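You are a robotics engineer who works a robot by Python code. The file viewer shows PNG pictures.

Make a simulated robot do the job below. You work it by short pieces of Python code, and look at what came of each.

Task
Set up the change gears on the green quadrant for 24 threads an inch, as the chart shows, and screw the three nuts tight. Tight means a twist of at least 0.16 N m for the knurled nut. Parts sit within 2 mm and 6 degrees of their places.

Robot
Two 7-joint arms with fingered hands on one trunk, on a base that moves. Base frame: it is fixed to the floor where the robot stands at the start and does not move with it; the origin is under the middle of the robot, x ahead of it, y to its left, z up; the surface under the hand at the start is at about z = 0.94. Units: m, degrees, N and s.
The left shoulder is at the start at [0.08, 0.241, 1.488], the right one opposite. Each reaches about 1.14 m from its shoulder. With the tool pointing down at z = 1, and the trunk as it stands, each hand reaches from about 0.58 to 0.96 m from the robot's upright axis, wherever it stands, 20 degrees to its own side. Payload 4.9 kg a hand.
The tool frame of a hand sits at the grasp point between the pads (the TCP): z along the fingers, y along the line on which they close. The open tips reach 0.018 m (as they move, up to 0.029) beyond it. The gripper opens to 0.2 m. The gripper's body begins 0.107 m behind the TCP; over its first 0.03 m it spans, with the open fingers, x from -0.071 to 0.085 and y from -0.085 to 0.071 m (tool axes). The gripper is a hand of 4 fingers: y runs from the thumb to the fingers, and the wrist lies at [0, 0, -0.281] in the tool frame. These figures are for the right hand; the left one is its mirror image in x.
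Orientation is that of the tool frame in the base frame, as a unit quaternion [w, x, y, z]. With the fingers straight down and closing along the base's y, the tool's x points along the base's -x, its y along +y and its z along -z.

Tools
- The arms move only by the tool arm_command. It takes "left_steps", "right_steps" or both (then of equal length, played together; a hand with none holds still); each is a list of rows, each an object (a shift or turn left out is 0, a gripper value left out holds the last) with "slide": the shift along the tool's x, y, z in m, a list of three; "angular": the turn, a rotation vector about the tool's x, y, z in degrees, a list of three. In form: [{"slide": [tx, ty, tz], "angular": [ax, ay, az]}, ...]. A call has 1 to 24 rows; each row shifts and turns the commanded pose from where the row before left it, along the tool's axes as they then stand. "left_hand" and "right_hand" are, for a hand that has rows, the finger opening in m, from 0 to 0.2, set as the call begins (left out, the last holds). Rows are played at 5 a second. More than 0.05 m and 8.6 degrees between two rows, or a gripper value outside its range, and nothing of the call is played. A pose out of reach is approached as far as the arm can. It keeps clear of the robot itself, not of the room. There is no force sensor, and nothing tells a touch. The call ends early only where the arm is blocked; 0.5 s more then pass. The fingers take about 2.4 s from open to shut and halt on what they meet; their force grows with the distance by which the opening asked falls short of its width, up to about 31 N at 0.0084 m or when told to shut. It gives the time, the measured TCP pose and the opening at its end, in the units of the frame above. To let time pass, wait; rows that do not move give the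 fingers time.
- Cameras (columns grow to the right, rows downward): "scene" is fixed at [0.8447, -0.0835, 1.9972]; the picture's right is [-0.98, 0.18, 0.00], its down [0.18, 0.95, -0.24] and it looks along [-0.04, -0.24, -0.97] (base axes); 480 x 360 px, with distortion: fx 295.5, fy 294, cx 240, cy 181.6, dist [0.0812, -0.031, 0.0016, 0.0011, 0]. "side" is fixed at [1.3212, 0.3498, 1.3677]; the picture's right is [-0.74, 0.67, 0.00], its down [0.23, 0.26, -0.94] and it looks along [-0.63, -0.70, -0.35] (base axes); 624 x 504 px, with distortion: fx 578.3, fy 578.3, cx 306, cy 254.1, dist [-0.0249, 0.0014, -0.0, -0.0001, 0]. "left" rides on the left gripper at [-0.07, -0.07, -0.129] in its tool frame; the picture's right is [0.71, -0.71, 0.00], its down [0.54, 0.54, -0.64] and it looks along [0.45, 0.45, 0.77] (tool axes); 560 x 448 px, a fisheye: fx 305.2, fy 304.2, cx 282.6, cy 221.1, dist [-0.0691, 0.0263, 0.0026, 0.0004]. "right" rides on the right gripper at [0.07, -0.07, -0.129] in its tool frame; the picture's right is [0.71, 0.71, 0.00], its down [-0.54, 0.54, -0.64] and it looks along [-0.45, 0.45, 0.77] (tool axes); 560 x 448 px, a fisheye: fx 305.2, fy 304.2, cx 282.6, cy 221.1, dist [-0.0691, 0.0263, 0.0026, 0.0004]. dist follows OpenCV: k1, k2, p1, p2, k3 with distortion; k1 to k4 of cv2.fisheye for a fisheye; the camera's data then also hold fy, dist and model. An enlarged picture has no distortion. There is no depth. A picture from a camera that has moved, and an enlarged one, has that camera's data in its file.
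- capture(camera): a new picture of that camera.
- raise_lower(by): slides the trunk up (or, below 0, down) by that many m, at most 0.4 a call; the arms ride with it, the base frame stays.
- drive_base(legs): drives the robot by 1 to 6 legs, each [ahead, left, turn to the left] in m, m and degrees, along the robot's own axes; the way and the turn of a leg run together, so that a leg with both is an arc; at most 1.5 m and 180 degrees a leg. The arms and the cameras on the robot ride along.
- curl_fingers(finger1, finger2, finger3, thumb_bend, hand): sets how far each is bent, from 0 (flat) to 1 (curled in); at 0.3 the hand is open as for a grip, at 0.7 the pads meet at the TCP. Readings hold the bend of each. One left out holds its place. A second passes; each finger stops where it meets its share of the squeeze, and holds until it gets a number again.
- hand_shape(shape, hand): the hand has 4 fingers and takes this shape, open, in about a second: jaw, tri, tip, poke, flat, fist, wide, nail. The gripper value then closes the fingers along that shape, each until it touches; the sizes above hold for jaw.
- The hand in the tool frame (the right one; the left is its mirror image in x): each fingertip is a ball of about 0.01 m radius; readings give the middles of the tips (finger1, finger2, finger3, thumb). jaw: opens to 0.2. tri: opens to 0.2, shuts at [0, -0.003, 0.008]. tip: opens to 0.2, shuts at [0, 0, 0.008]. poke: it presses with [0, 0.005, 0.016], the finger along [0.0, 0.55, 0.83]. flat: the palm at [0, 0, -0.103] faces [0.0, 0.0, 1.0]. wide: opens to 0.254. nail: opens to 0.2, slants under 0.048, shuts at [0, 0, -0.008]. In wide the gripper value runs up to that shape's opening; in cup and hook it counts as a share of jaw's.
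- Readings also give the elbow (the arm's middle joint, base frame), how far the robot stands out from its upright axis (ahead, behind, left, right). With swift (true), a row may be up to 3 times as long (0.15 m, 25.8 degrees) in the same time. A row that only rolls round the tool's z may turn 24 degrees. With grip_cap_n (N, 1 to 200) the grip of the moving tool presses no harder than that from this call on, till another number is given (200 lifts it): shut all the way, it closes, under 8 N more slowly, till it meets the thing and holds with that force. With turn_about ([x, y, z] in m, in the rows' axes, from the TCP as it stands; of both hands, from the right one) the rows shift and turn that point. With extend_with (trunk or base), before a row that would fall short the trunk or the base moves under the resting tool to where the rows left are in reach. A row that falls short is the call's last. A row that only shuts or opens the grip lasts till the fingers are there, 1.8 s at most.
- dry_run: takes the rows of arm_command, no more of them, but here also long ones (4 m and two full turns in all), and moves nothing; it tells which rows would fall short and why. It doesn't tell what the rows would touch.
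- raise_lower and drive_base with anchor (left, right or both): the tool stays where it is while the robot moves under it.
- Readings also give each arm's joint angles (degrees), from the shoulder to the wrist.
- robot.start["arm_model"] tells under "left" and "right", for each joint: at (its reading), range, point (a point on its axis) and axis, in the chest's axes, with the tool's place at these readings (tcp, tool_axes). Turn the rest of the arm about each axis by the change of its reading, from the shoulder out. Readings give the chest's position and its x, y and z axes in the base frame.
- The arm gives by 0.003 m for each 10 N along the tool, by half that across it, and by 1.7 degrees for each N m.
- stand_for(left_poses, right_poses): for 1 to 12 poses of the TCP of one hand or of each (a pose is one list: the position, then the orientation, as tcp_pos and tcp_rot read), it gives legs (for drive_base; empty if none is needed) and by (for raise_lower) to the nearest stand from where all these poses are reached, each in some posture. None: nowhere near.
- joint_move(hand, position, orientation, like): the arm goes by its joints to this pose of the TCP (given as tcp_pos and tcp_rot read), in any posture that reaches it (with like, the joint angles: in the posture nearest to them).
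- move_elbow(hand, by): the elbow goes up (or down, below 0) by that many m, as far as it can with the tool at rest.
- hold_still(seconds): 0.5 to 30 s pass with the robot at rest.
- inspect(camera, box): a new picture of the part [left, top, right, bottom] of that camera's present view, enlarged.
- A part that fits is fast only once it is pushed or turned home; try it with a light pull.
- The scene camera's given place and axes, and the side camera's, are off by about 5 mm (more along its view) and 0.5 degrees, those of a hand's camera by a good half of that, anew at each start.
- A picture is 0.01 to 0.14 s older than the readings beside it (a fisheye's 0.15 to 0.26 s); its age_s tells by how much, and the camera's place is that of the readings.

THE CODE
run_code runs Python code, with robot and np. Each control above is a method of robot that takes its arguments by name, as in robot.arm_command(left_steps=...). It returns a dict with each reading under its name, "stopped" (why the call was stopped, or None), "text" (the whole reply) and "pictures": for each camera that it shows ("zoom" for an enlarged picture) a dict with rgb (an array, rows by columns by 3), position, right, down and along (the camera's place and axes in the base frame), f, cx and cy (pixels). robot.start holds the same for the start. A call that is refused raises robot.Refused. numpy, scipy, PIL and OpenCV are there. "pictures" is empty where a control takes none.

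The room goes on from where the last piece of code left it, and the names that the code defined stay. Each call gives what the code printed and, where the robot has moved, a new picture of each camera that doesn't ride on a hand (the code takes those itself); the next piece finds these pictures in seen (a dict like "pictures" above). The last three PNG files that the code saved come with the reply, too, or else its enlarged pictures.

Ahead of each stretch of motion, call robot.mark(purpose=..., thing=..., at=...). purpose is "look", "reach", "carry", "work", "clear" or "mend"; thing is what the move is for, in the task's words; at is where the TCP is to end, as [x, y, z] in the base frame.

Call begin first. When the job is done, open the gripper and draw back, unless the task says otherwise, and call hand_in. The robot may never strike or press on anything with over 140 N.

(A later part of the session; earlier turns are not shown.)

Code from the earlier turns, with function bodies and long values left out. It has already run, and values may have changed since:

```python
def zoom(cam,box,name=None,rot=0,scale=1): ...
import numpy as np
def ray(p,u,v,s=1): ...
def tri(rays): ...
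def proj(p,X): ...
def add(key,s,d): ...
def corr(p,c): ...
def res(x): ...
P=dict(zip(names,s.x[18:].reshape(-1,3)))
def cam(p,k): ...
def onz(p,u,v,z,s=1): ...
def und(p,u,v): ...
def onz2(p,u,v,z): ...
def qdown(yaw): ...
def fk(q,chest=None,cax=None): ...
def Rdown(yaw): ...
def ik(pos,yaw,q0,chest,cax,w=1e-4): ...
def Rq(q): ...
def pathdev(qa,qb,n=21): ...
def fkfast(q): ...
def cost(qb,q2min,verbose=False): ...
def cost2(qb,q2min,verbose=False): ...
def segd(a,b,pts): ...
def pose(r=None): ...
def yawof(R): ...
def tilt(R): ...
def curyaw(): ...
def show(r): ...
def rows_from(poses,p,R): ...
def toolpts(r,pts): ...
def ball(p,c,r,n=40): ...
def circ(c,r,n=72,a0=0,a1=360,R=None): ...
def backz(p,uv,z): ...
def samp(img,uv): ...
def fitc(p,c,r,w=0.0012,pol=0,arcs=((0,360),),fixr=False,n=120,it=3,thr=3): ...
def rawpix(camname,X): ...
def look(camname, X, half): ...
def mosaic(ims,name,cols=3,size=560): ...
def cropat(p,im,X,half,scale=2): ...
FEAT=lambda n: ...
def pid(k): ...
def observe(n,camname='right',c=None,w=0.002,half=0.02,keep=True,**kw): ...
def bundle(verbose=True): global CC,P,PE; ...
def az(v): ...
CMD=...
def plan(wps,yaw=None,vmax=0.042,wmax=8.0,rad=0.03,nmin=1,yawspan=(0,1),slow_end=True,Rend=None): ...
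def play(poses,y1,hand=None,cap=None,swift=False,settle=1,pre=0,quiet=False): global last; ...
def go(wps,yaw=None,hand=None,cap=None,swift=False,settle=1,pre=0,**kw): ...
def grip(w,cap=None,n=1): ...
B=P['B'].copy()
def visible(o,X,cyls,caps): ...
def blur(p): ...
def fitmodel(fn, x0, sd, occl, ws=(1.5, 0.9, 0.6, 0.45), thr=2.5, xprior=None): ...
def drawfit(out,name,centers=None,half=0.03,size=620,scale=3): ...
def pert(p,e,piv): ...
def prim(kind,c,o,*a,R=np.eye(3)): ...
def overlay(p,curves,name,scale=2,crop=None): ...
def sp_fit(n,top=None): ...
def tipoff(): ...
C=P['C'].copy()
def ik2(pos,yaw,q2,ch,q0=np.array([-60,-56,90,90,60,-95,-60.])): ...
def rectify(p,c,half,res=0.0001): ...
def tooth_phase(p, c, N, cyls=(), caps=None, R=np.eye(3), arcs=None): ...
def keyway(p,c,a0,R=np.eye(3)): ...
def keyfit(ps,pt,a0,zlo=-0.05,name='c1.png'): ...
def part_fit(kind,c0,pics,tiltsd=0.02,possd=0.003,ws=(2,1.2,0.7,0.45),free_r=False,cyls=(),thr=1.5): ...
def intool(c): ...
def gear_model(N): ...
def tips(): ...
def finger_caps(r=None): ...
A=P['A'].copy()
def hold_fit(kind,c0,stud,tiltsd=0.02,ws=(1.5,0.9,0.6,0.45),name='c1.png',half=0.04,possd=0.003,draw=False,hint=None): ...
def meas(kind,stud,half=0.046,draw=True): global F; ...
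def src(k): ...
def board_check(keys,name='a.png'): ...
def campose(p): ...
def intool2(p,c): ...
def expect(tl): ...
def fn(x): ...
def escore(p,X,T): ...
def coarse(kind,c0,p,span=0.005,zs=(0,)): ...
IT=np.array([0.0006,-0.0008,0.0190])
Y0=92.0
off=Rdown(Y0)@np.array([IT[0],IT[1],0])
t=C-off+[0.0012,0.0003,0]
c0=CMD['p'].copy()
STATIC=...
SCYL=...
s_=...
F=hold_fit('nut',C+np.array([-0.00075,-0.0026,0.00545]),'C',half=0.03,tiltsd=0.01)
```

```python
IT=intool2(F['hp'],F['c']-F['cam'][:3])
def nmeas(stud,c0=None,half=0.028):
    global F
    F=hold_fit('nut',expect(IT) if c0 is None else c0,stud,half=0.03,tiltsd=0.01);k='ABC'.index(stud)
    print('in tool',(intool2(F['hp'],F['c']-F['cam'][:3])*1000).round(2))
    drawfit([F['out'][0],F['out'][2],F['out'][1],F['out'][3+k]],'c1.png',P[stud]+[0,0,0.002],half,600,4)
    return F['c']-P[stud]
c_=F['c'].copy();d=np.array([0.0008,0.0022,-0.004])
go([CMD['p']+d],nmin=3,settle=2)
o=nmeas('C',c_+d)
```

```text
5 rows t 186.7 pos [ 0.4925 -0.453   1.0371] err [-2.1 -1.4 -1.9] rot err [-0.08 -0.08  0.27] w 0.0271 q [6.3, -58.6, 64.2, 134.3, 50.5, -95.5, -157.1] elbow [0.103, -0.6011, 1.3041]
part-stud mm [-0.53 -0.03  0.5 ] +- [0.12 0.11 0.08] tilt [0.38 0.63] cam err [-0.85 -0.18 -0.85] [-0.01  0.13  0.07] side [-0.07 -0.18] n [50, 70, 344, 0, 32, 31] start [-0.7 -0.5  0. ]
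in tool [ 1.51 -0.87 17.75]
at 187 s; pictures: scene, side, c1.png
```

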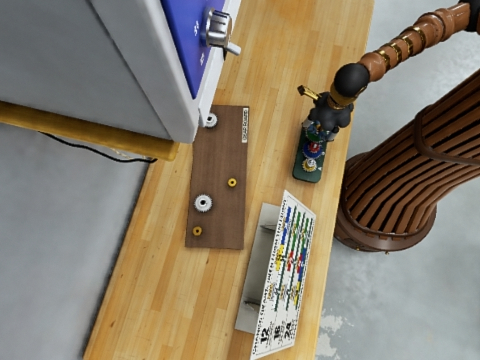

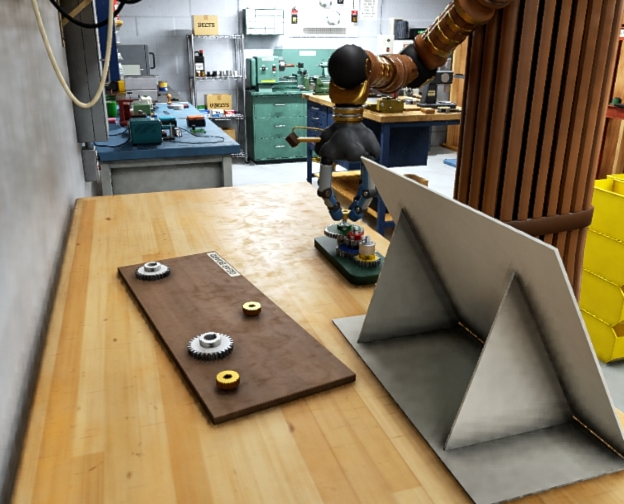

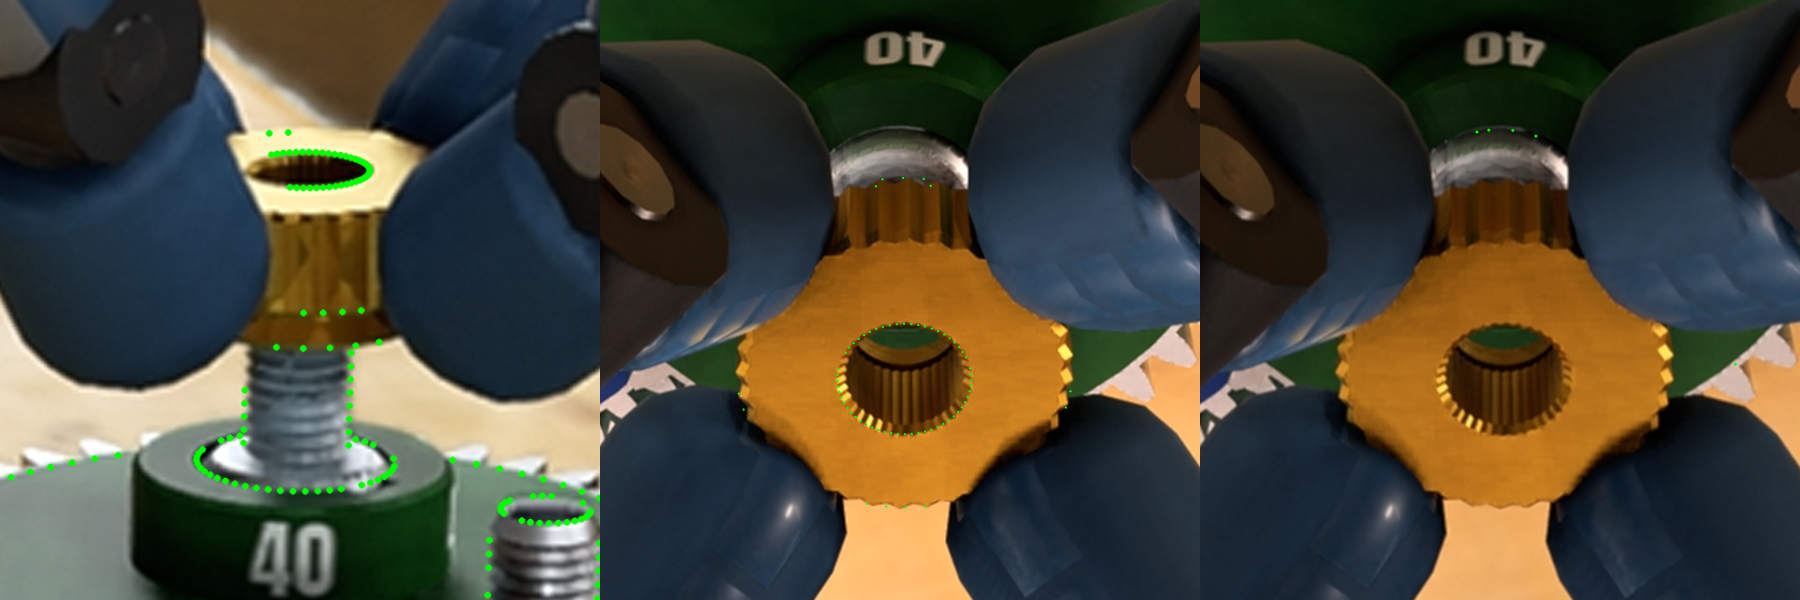

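```python
c_=F['c'].copy();d=np.array([0.0003,0.0,-0.005])
go([CMD['p']+d],vmax=0.002,settle=2)
o=nmeas('C');print(tips())
```

```text
5 rows t 187.8 pos [ 0.4933 -0.4528  1.0315] err [-1.6 -1.2 -2.5] rot err [0.   0.   0.27] w 0.0269 q [6.3, -58.5, 63.5, 133.6, 49.9, -94.8, -157.3] elbow [0.1027, -0.6004, 1.3019]
part-stud mm [ 0.36 -0.59 -4.55] +- [0.13 0.11 0.1 ] tilt [ 0.09 -0.19] cam err [-1.16  0.33 -0.34] [-0.09  0.11 -0.05] side [-0.07 -0.2 ] n [32, 68, 336, 0, 44, 34] start [-1.  0.  0.]
in tool [ 1.86 -0.97 17.05]
[[23.3, 0.6, 7.9], [-0.2, 22.4, 7.5], [-21.3, 1.6, 7.7], [0.1, -21.4, 7.0]]
at 188 s; pictures: scene, side, c1.png
```

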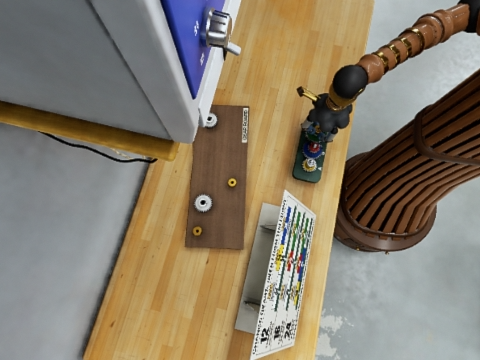

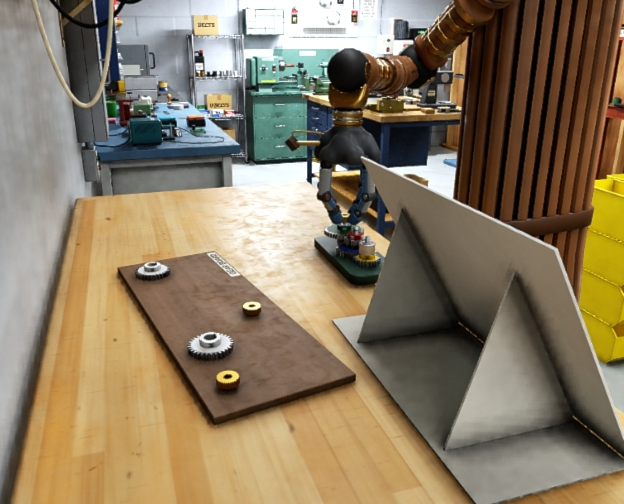

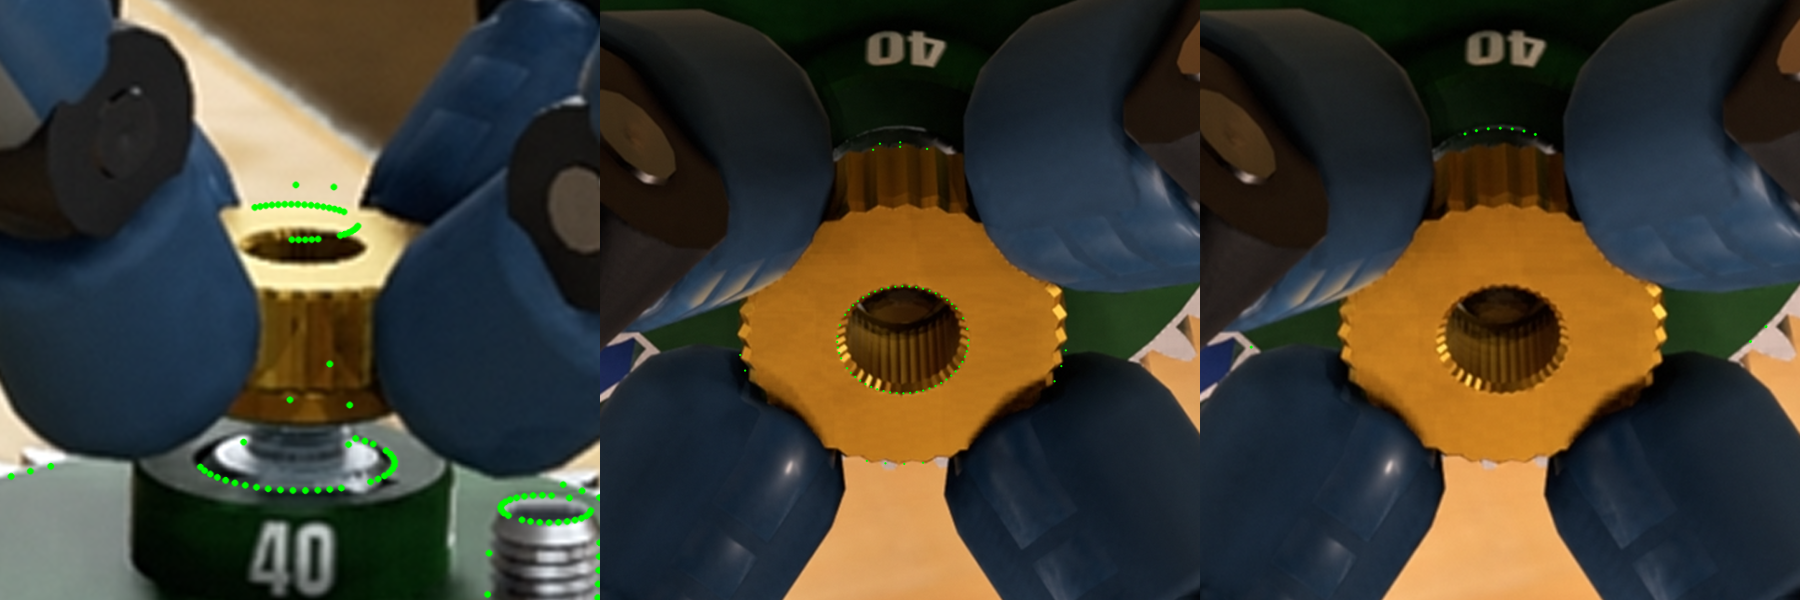

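```python
def nutz(stud,zr=(-0.016,0.002),draw='c2.png',caps=None,quiet=False):
    S=P[stud];ps=look('side',S+[0,0,-0.003],0.02);o=ps['position'];caps=finger_caps() if caps is None else caps
    caps=[(a,b_,r-0.002) for a,b_,r in caps]
    prs=[('c',0.0059,0.014,'all',50),('c',0.0147,0.0135,'far',50),('c',0.0147,0.0136,'near',50),('c',0.0149,0.0047,'near',50),('c',0.012,0.0004,'near',30)]
    def mk(c):
        L=[prim(k[0],c,o,*k[1:]) for k in prs];return np.vstack([l[0] for l in L]),np.vstack([l[1] for l in L])
    oth=[cy for cy in SCYL if np.linalg.norm((cy[0]-S)[:2])>0.01]
    def vis(X,c): return visible(o,X,oth+[(c,0.012,c[2],c[2]+0.004),(c,0.0146,c[2]+0.0048,c[2]+0.0133)],caps)
    sc=[]
    for z in np.arange(zr[0],zr[1],0.0002):
        c=S+[0,0,z];X,T=mk(c);v=vis(X,c);sc.append((escore(ps,X[v],T[v])/max(v.sum(),1),z))
    z0=max(sc)[1];c0=S+[0,0,z0]
    x,e,out=fitmodel(lambda x:[(ps,*mk(c0+np.array([-0.68,0.73,0])*x[0]+[0,0,x[1]]))],[0,0],[0.0005,0.001],lambda p,X,x:vis(X,c0),ws=(0.6,0.45),thr=1.5)
    if not quiet: print('nut',stud,'bottom z mm',round((z0+x[1])*1000,2),'+-',round(e[1]*1000,2),'side',round(x[0]*1000,2),'n',int(out[0][2].sum()))
    if draw: drawfit(out,draw,S+[0,0,-0.003],0.03,700,4)
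    return z0+x[1]
z=nutz('C')
o=nmeas('C',C+[0,0,z]);print(campose(F['hp'])[0]+F['cam'][:3]-CMD['p'])
```

```text
nut C bottom z mm -6.64 +- 0.06 side 0.01 n 65
part-stud mm [-0.93  0.44 -6.84] +- [0.11 0.1  0.09] tilt [0.43 0.55] cam err [-1.17  0.38 -0.51] [-0.03  0.09 -0.  ] side [-0.05 -0.19] n [45, 64, 328, 0, 44, 42] start [-1.  0.  0.]
in tool [ 0.83  0.27 19.16]
[-0.0022 -0.0018 -0.0028]
at 188 s; pictures: c2.png, c1.png
```

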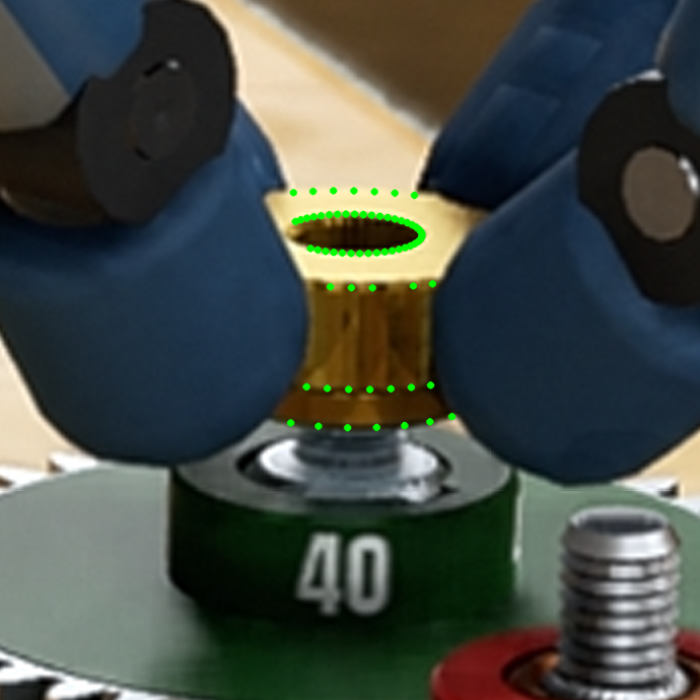

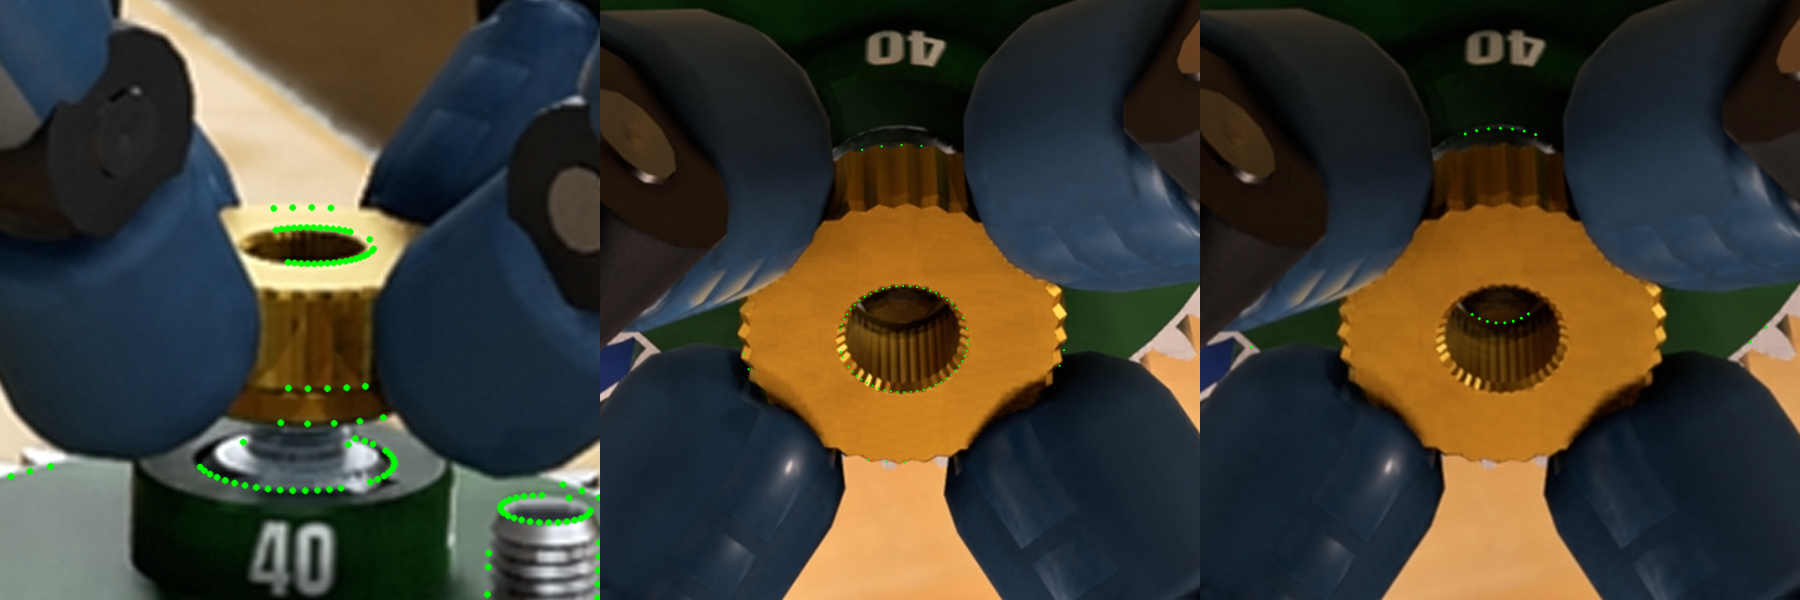

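```python
robot.mark(purpose='work',thing='nut for C',at=[C[0],C[1],1.025])
go([CMD['p']+[0.0003,0,-0.003]],vmax=0.0015,settle=2)
z=nutz('C');print(tips())
o=nmeas('C',C+[0,0,z]);print(campose(F['hp'])[0]+F['cam'][:3]-CMD['p'])
```

```text
5 rows t 188.9 pos [ 0.4933 -0.4528  1.031 ] err [-1.9 -1.2 -0. ] rot err [-0.08 -0.08  0.27] w 0.0265 q [6.2, -58.5, 63.4, 133.5, 49.8, -94.7, -157.3] elbow [0.1027, -0.6004, 1.3019]
nut C bottom z mm -6.7 +- 0.06 side -0.04 n 64
[[23.3, 0.6, 7.9], [-0.2, 22.4, 7.5], [-21.3, 1.6, 7.7], [0.1, -21.4, 7.0]]
part-stud mm [-1.42  1.35 -9.45] +- [0.12 0.11 0.11] tilt [0.21 0.6 ] cam err [-0.77  0.47 -1.13] [-0.09  0.05 -0.  ] side [-0.07 -0.19] n [36, 64, 327, 0, 44, 43] start [-0.7  0.8 -1.5]
in tool [-0.03  1.17 20.64]
[-0.0021 -0.0017 -0.0009]
at 189 s; pictures: scene, side, c2.png, c1.png
```

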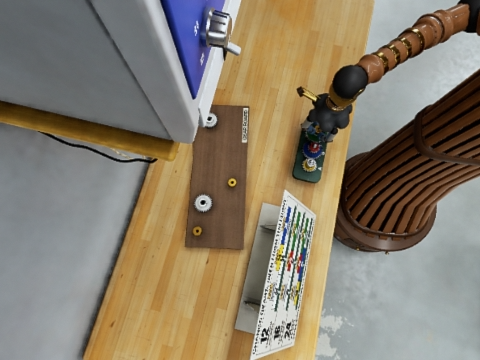

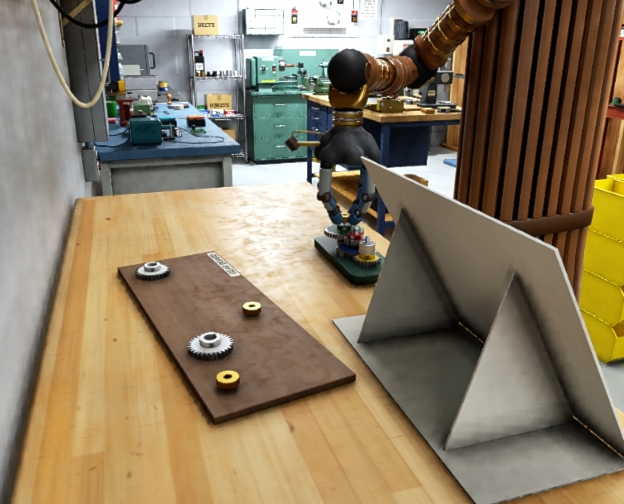

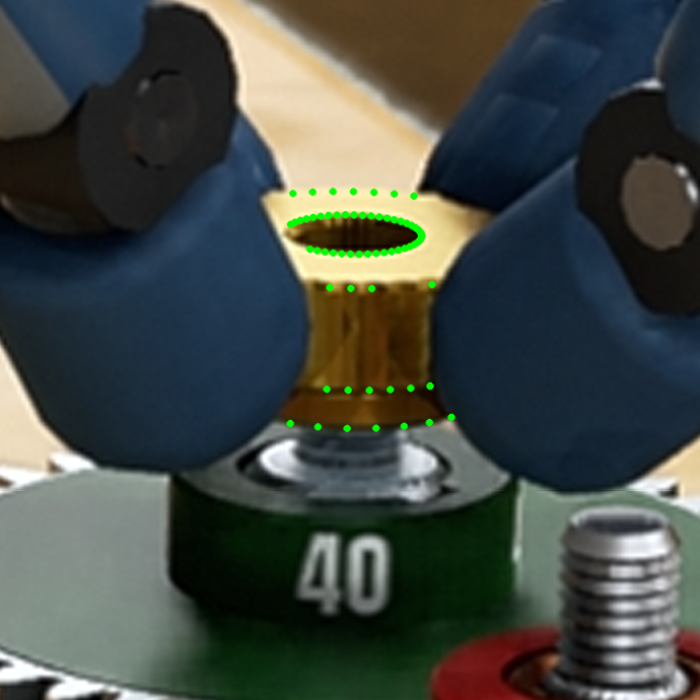

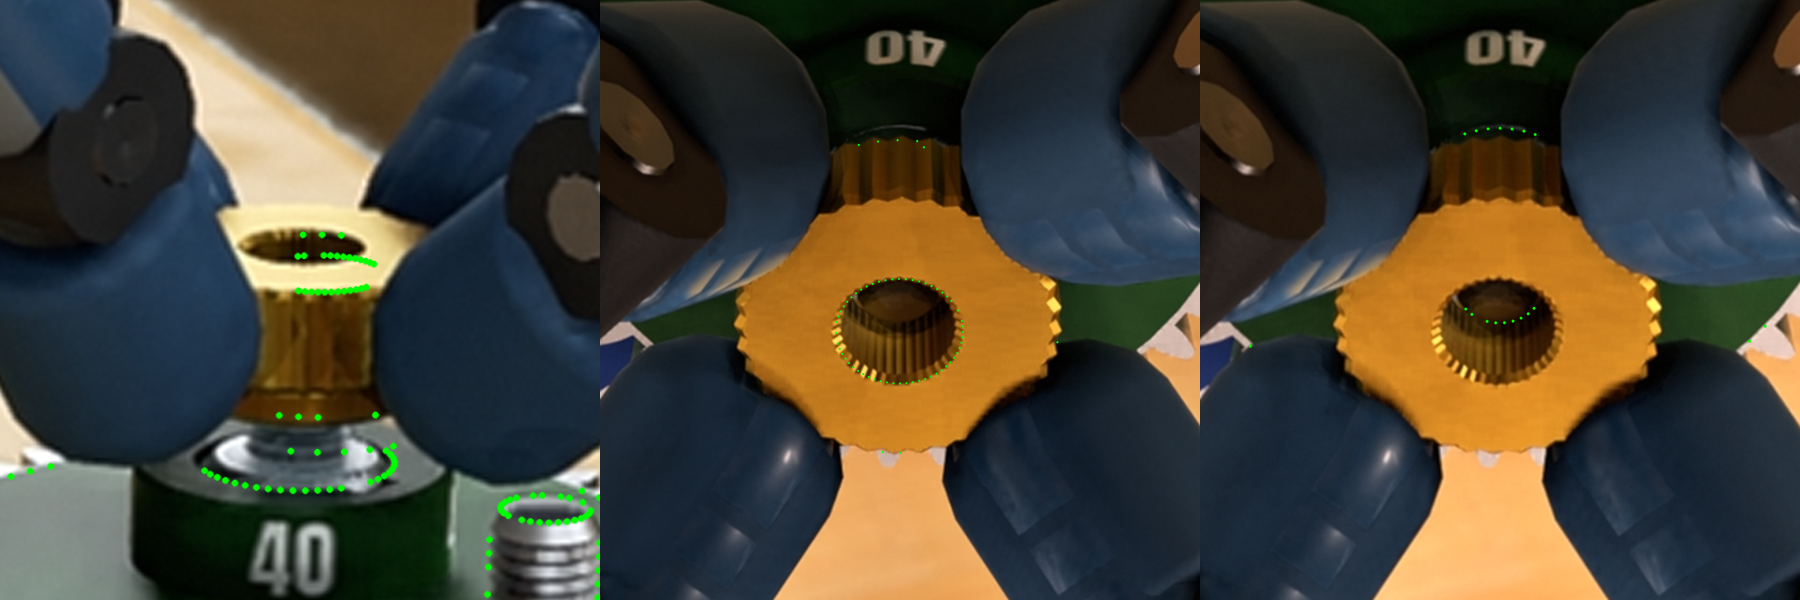

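```python
def twist(y1,dz=0.0,off=(0,0),step=23.0,hand=None,cap=None,settle=1,zprof=None,shift=(0,0),quiet=False,pre=0):
    y0=CMD['yaw'];off=np.array([off[0],off[1],0]);cen=CMD['p']+Rdown(y0)@off
    for n in range(1,40):
        w=np.ones(n)
        if n>=4: w[0]=0.55;w[-1]=0.55
        if abs(y1-y0)*w.max()/w.sum()<=step: break
    s=np.cumsum(w)/w.sum();poses=[]
    for si in s:
        R=Rdown(y0+(y1-y0)*si);poses.append((cen+np.array([shift[0]*si,shift[1]*si,dz*si+(0 if zprof is None else zprof(si))])-R@off,R))
    return play(poses,y1,hand=hand,cap=cap,swift=True,settle=settle,quiet=quiet,pre=pre)
def handpose(stud):
    # true TCP from the hand camera against the still parts
    hp=[look('right',P[n]-[0,0,0.015],0.042) for n in 'ABC'];piv=pose()[0];caps=finger_caps()
    cyl=SCYL+[(P[stud],0.0155,1.005,NZ[0]+P[stud][2]+0.014)]
    def st(h,n):
        L=[prim(k[0],cc,h['position'],*k[1:]) for cc,k in STATIC if np.linalg.norm((cc-P[n])[:2])<0.01];return np.vstack([l[0] for l in L]),np.vstack([l[1] for l in L])
    S=[]
    for h,n in zip(hp,'ABC'):
        X,T=st(h,n);v=visible(h['position'],X,cyl,caps)
        if v.any(): S.append((h,X[v],T[v]))
    gr=np.arange(-0.003,0.00301,0.0004)
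    e0=np.array(max(((sum(escore(h,X-[a,b_,dz],T) for h,X,T in S),a,b_,dz) for a in gr for b_ in gr for dz in (-0.0015,0,0.0015)))[1:])
    x,e,out=fitmodel(lambda x:[(q,*st(q,n)) for q,n in zip([pert(h,x,piv) for h in hp],'ABC')],np.r_[e0,0,0,0],[0.001]*3+[np.radians(0.2)]*3,lambda p,X,x:visible(p['position'],X,cyl,caps),ws=(1.2,0.8,0.5),thr=1.5,xprior=np.zeros(6))
    t=campose(hp[0])[0]+x[:3];print('TCP-stud mm',((t-P[stud])*1000).round(2),'TCP-CMD',((t-CMD['p'])*1000).round(2),'+-',(e[:3]*1000).round(2),'n',[int(o[2].sum()) for o in out])
    return t
NZ=[z]
twist(-218,dz=-0.0010,off=(0.0013,-0.0003),settle=2);print(tips())
NZ[0]=nutz('C');t=handpose('C')
p=look('right',C,0.035);overlay(p,[],'c1.png');
```

```text
17 rows t 193.3 pos [ 0.4933 -0.4531  1.0286] err [-1.  -0.8 -1.4] rot err [-0.11  0.04 -0.03] w 0.0276 q [12.8, -47.9, 65.5, 133.3, 44.0, -103.6, 144.0] elbow [0.0925, -0.5377, 1.2443]
[[23.3, 0.6, 7.9], [0.8, 22.4, 7.1], [-21.3, 1.6, 7.7], [0.7, -22.5, 6.8]]
nut C bottom z mm -7.65 +- 0.14 side 0.31 n 16
TCP-stud mm [-1.38  0.59  9.56] TCP-CMD [-2.29 -1.76 -1.58] +- [0.09 0.1  0.18] n [116, 61, 25]
at 193 s; pictures: scene, side, c2.png, c1.png
```

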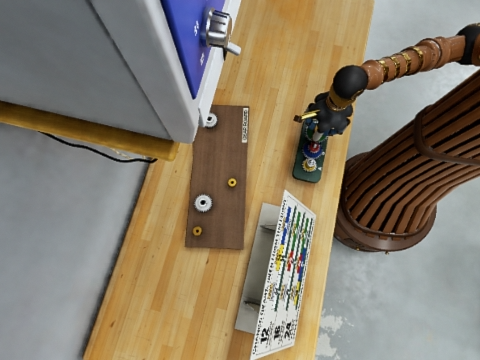

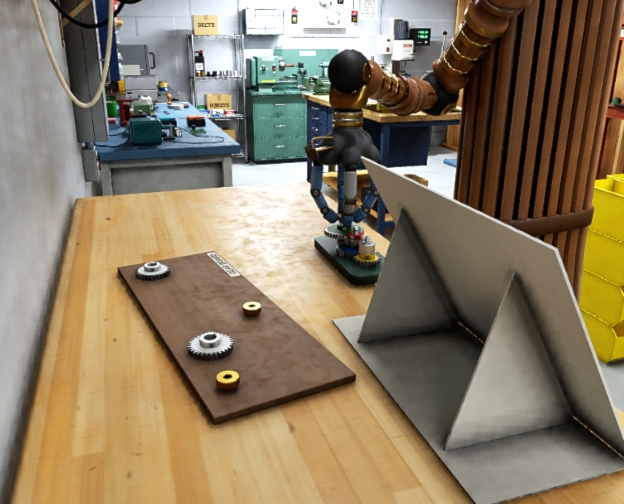

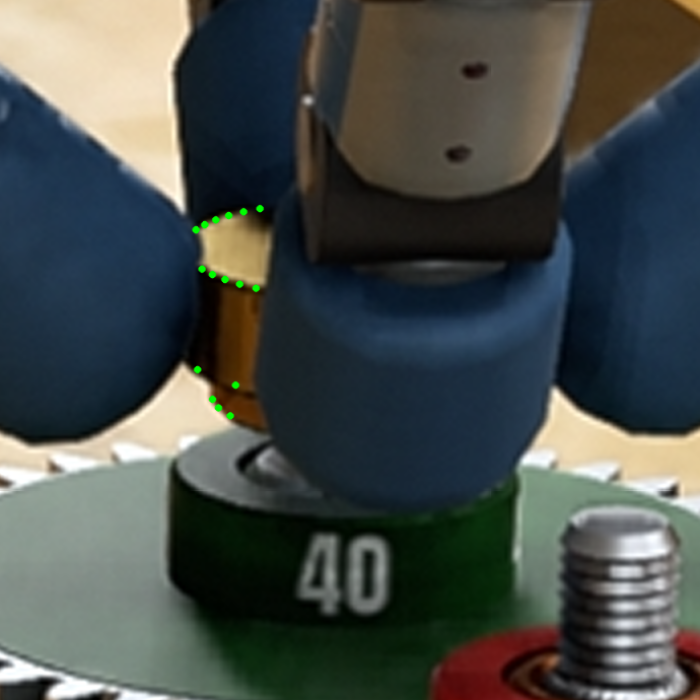

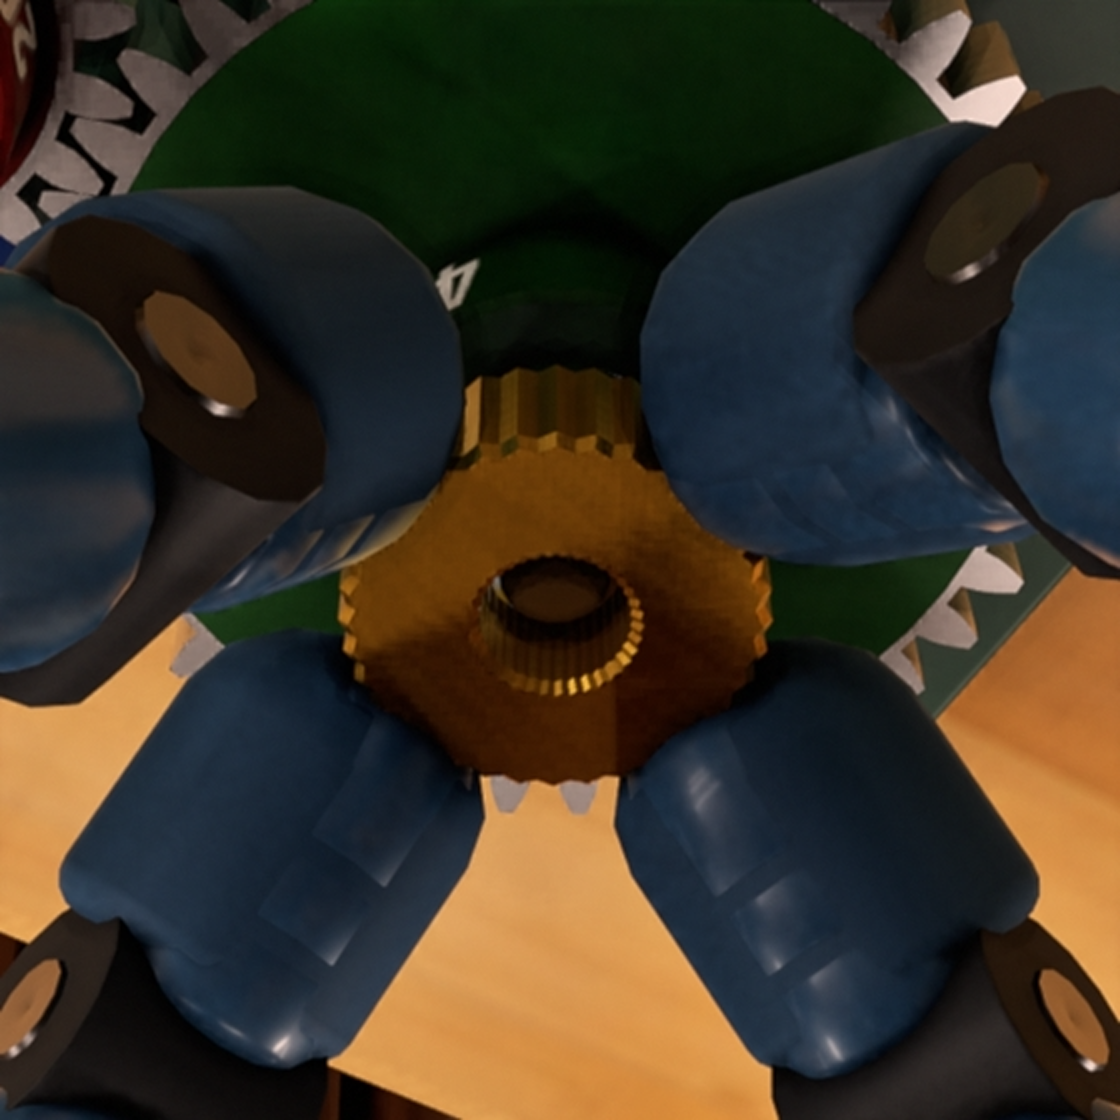

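```python
twist(95,dz=0.0008,shift=(0.0012,-0.0005),hand=0.039,pre=1,settle=2,step=25);print(tips())
NZ[0]=nutz('C');t=handpose('C')
p=look('right',C,0.035);overlay(p,[],'c1.png');
```

```text
17 rows t 198.0 pos [ 0.4948 -0.4552  1.0284] err [-0.7 -2.4 -2.4] rot err [ 0.08 -0.08  0.11] w 0.0395 q [3.4, -63.4, 61.8, 133.0, 52.1, -89.5, -156.9] elbow [0.1133, -0.6215, 1.3382]
[[29.1, 0.9, 7.8], [0.0, 28.5, 8.2], [-29.1, 0.0, 8.7], [0.0, -29.1, 7.9]]
nut C bottom z mm -7.92 +- 0.05 side 0.08 n 109
TCP-stud mm [ 0.25 -0.02  9.62] TCP-CMD [-1.86 -1.87 -2.32] +- [0.09 0.11 0.15] n [0, 70, 27]
at 198 s; pictures: scene, side, c2.png, c1.png
```

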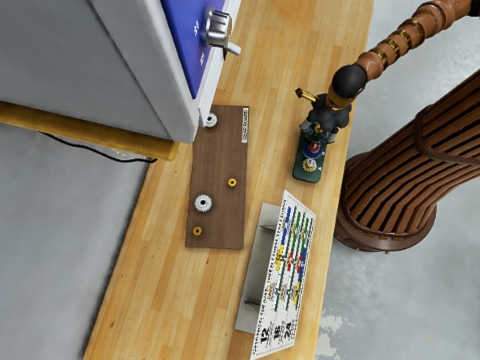

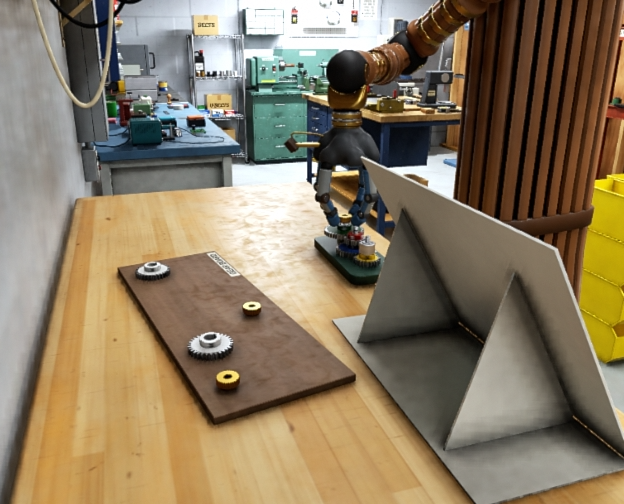

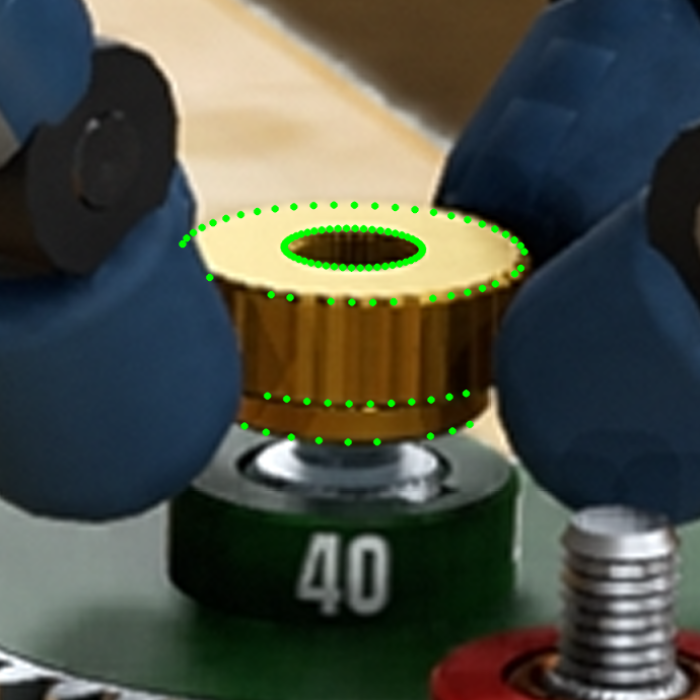

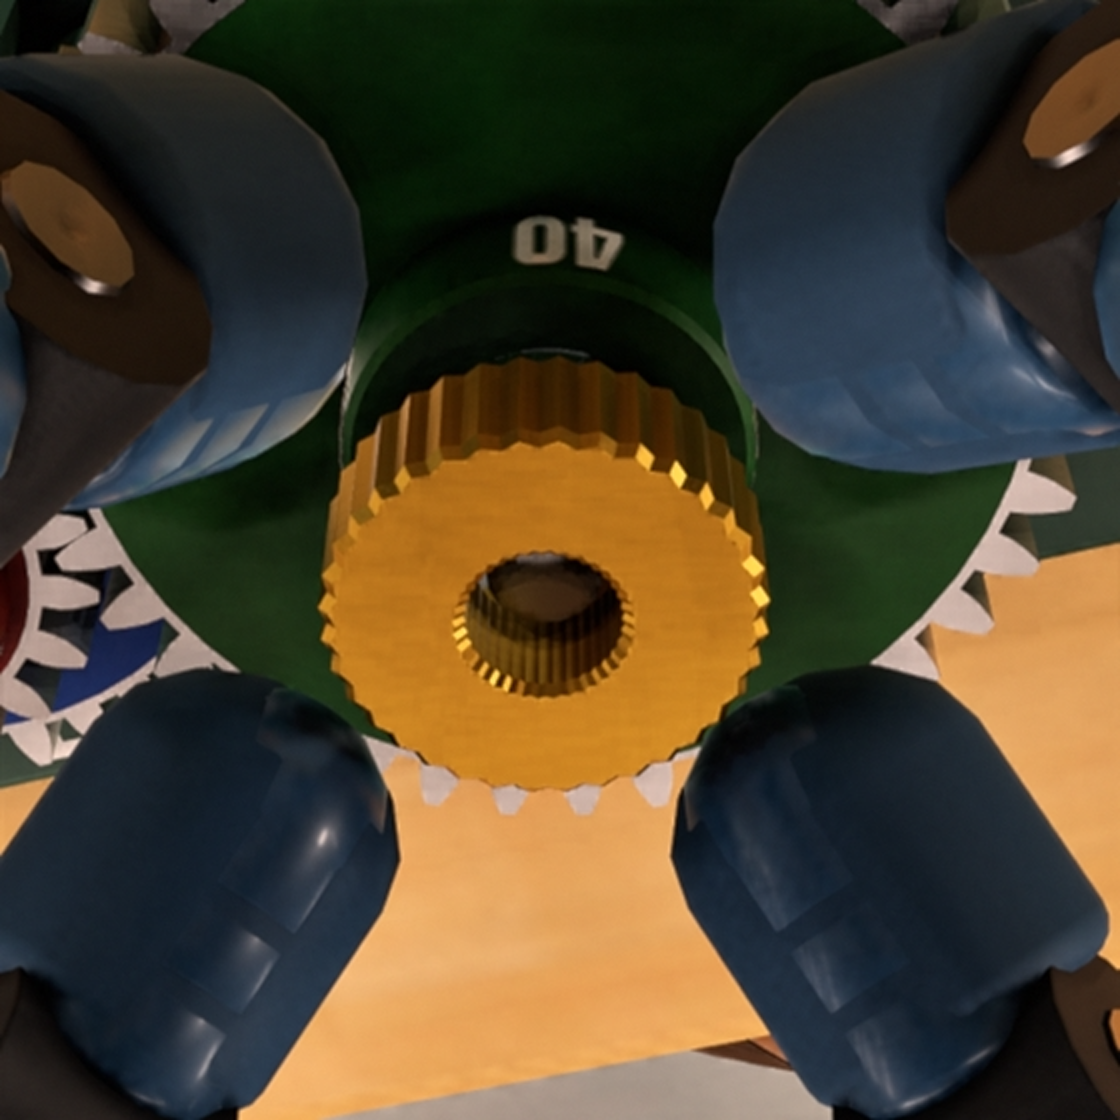

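```python
def stroke(stud,ya,yb,up=0.0006,lift=0.0,cap=12,shift=(0,0)):
    dz=-0.0015*(CMD['yaw']-yb)/360
    twist(yb,dz=dz,hand=0.0,cap=cap,pre=2,settle=1,step=25);print(tips())
    zp=None if lift==0 else (lambda s:lift*min(1,np.sin(np.pi*s)*4))
    twist(ya,dz=up,shift=shift,hand=0.039,pre=1,settle=2,step=25,zprof=zp)
    NZ[0]=nutz(stud);return handpose(stud)
t=stroke('C',95,-235,up=0.0008)
if NZ[0]<-0.0089: t=stroke('C',95,-235,up=0.0008,shift=-(t-C)[:2]*0.5)
p=look('right',C,0.035);overlay(p,[],'c1.png',1.5);
```

```text
18 rows t 202.9 pos [ 0.4946 -0.4541  1.0283] err [-0.9 -1.3 -1.1] rot err [ 0.36 -0.06 -0.03] w 0.0258 q [13.9, -46.1, 65.9, 132.9, 43.3, -104.6, 159.3] elbow [0.0888, -0.5256, 1.2305]
[[21.8, -0.2, 7.6], [0.1, 23.2, 7.5], [-21.8, -0.3, 7.3], [0.2, -20.2, 8.1]]
18 rows t 207.9 pos [ 0.4946 -0.4536  1.029 ] err [-0.9 -0.8 -1.2] rot err [0.32 0.18 0.35] w 0.0386 q [3.4, -63.5, 62.0, 133.3, 52.4, -89.9, -156.9] elbow [0.115, -0.6246, 1.3385]
nut C bottom z mm -9.29 +- 0.05 side 0.04 n 102
TCP-stud mm [-1.38  0.35 10.41] TCP-CMD [-3.5  -1.5  -0.95] +- [0.09 0.11 0.13] n [0, 73, 32]
18 rows t 212.9 pos [ 0.4948 -0.4542  1.0279] err [-0.7 -1.4 -1. ] rot err [ 0.05  0.1  -0.03] w 0.0234 q [13.7, -46.1, 65.9, 133.2, 42.9, -105.0, 159.6] elbow [0.0894, -0.529, 1.2299]
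[[21.9, 0.7, 8.6], [0.1, 22.5, 8.4], [-22.1, -0.3, 8.6], [-0.6, -20.9, 7.7]]
18 rows t 218.1 pos [ 0.4937 -0.4552  1.028 ] err [-2.5 -2.2 -1.7] rot err [-0.07 -0.25  0.27] w 0.0391 q [3.6, -63.2, 61.8, 133.2, 51.9, -89.7, -157.0] elbow [0.1133, -0.6249, 1.3345]
nut C bottom z mm -10.65 +- 0.05 side -0.01 n 103
TCP-stud mm [ 0.07 -0.36  9.32] TCP-CMD [-2.73 -2.03 -1.47] +- [0.09 0.1  0.14] n [0, 61, 34]
at 218 s; pictures: scene, side, c2.png, c1.png
```

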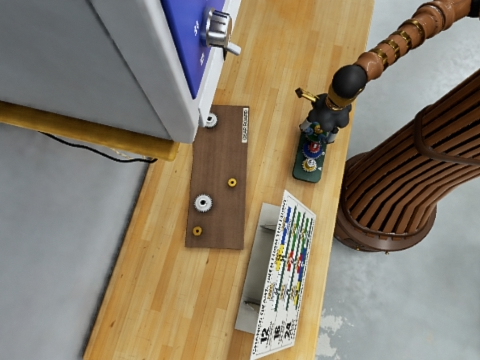

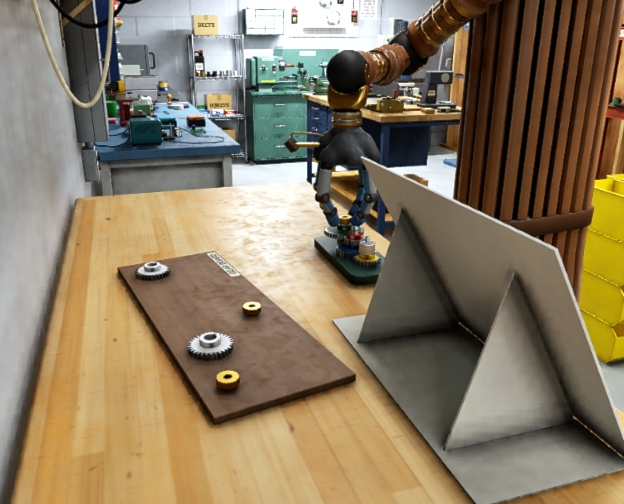

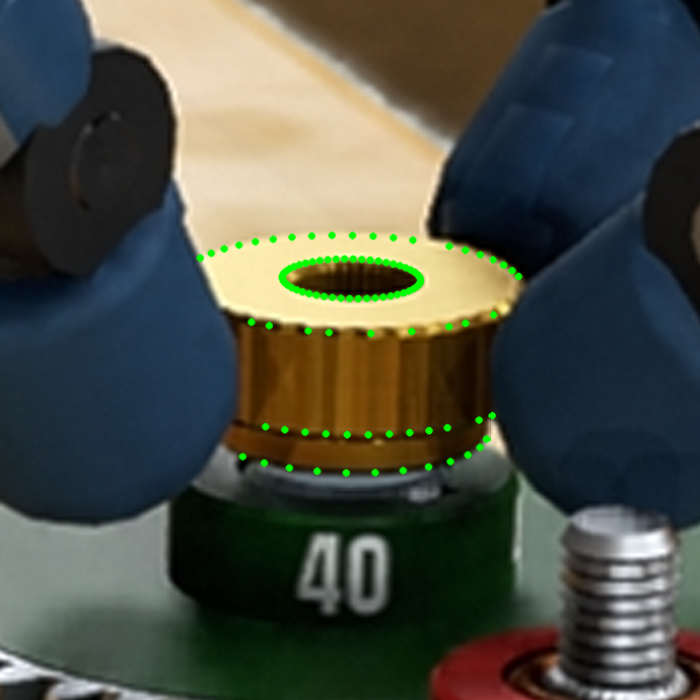

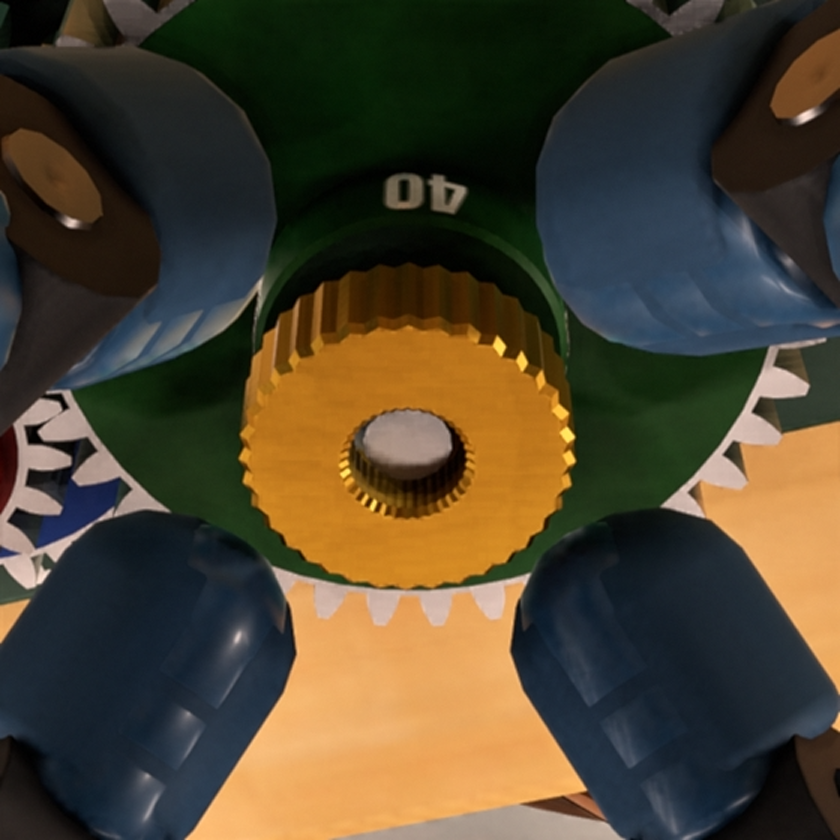

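```python
t=stroke('C',95,-235,up=0.0,lift=0.002,shift=-(t-C)[:2]*0.5)
if NZ[0]<-0.0118:
    zt=(t-C)[2]-(NZ[0]+0.014);print('nut top in tool',zt)
    if zt<0.0068: t=stroke('C',95,-235,up=float(np.clip(0.0052-zt,-0.0015,0.0005)),lift=0.004,shift=-(t-C)[:2]*0.5)
p=look('right',C,0.035);overlay(p,[],'c1.png',1.5);
```

```text
18 rows t 223.1 pos [ 0.4945 -0.4541  1.0258] err [-1.7 -1.1 -2.5] rot err [0.05 0.1  0.33] w 0.0239 q [13.5, -46.2, 65.8, 132.8, 43.0, -104.8, 159.3] elbow [0.0933, -0.5327, 1.2321]
[[21.8, -0.4, 7.8], [-0.1, 22.0, 7.5], [-22.0, -0.3, 8.3], [0.3, -21.0, 8.0]]
18 rows t 228.1 pos [ 0.4946 -0.4542  1.0255] err [-1.6 -1.4 -2.8] rot err [-0.07 -0.25  0.11] w 0.0389 q [3.6, -63.2, 61.7, 133.2, 51.7, -89.6, -157.0] elbow [0.1152, -0.6221, 1.336]
nut C bottom z mm -11.93 +- 0.05 side -0.02 n 101
TCP-stud mm [-0.29  0.23  7.34] TCP-CMD [-3.06 -1.62 -2.07] +- [0.09 0.1  0.13] n [0, 75, 34]
nut top in tool 0.0052677595942484026
18 rows t 233.4 pos [ 0.4962 -0.4546  1.0252] err [ 0.  -1.8 -1.7] rot err [0.   0.   0.38] w 0.0255 q [13.5, -46.2, 65.7, 132.8, 42.9, -104.5, 159.1] elbow [0.0922, -0.5309, 1.2333]
[[21.5, -2.9, 6.7], [-1.6, 23.5, 8.0], [-22.4, -4.4, 8.4], [0.4, -19.7, 6.0]]
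18 rows t 238.5 pos [ 0.4951 -0.4559  1.0271] err [-1.2 -3.   0.3] rot err [0.08 0.08 0.11] w 0.0393 q [3.4, -63.3, 61.7, 132.9, 51.9, -89.5, -156.9] elbow [0.1147, -0.6233, 1.3345]
nut C bottom z mm -12.58 +- 0.05 side 0.11 n 101
TCP-stud mm [ 0.24 -0.25  6.65] TCP-CMD [-2.68 -1.98 -1.32] +- [0.09 0.1  0.13] n [0, 70, 38]
at 239 s; pictures: scene, side, c2.png, c1.png
```

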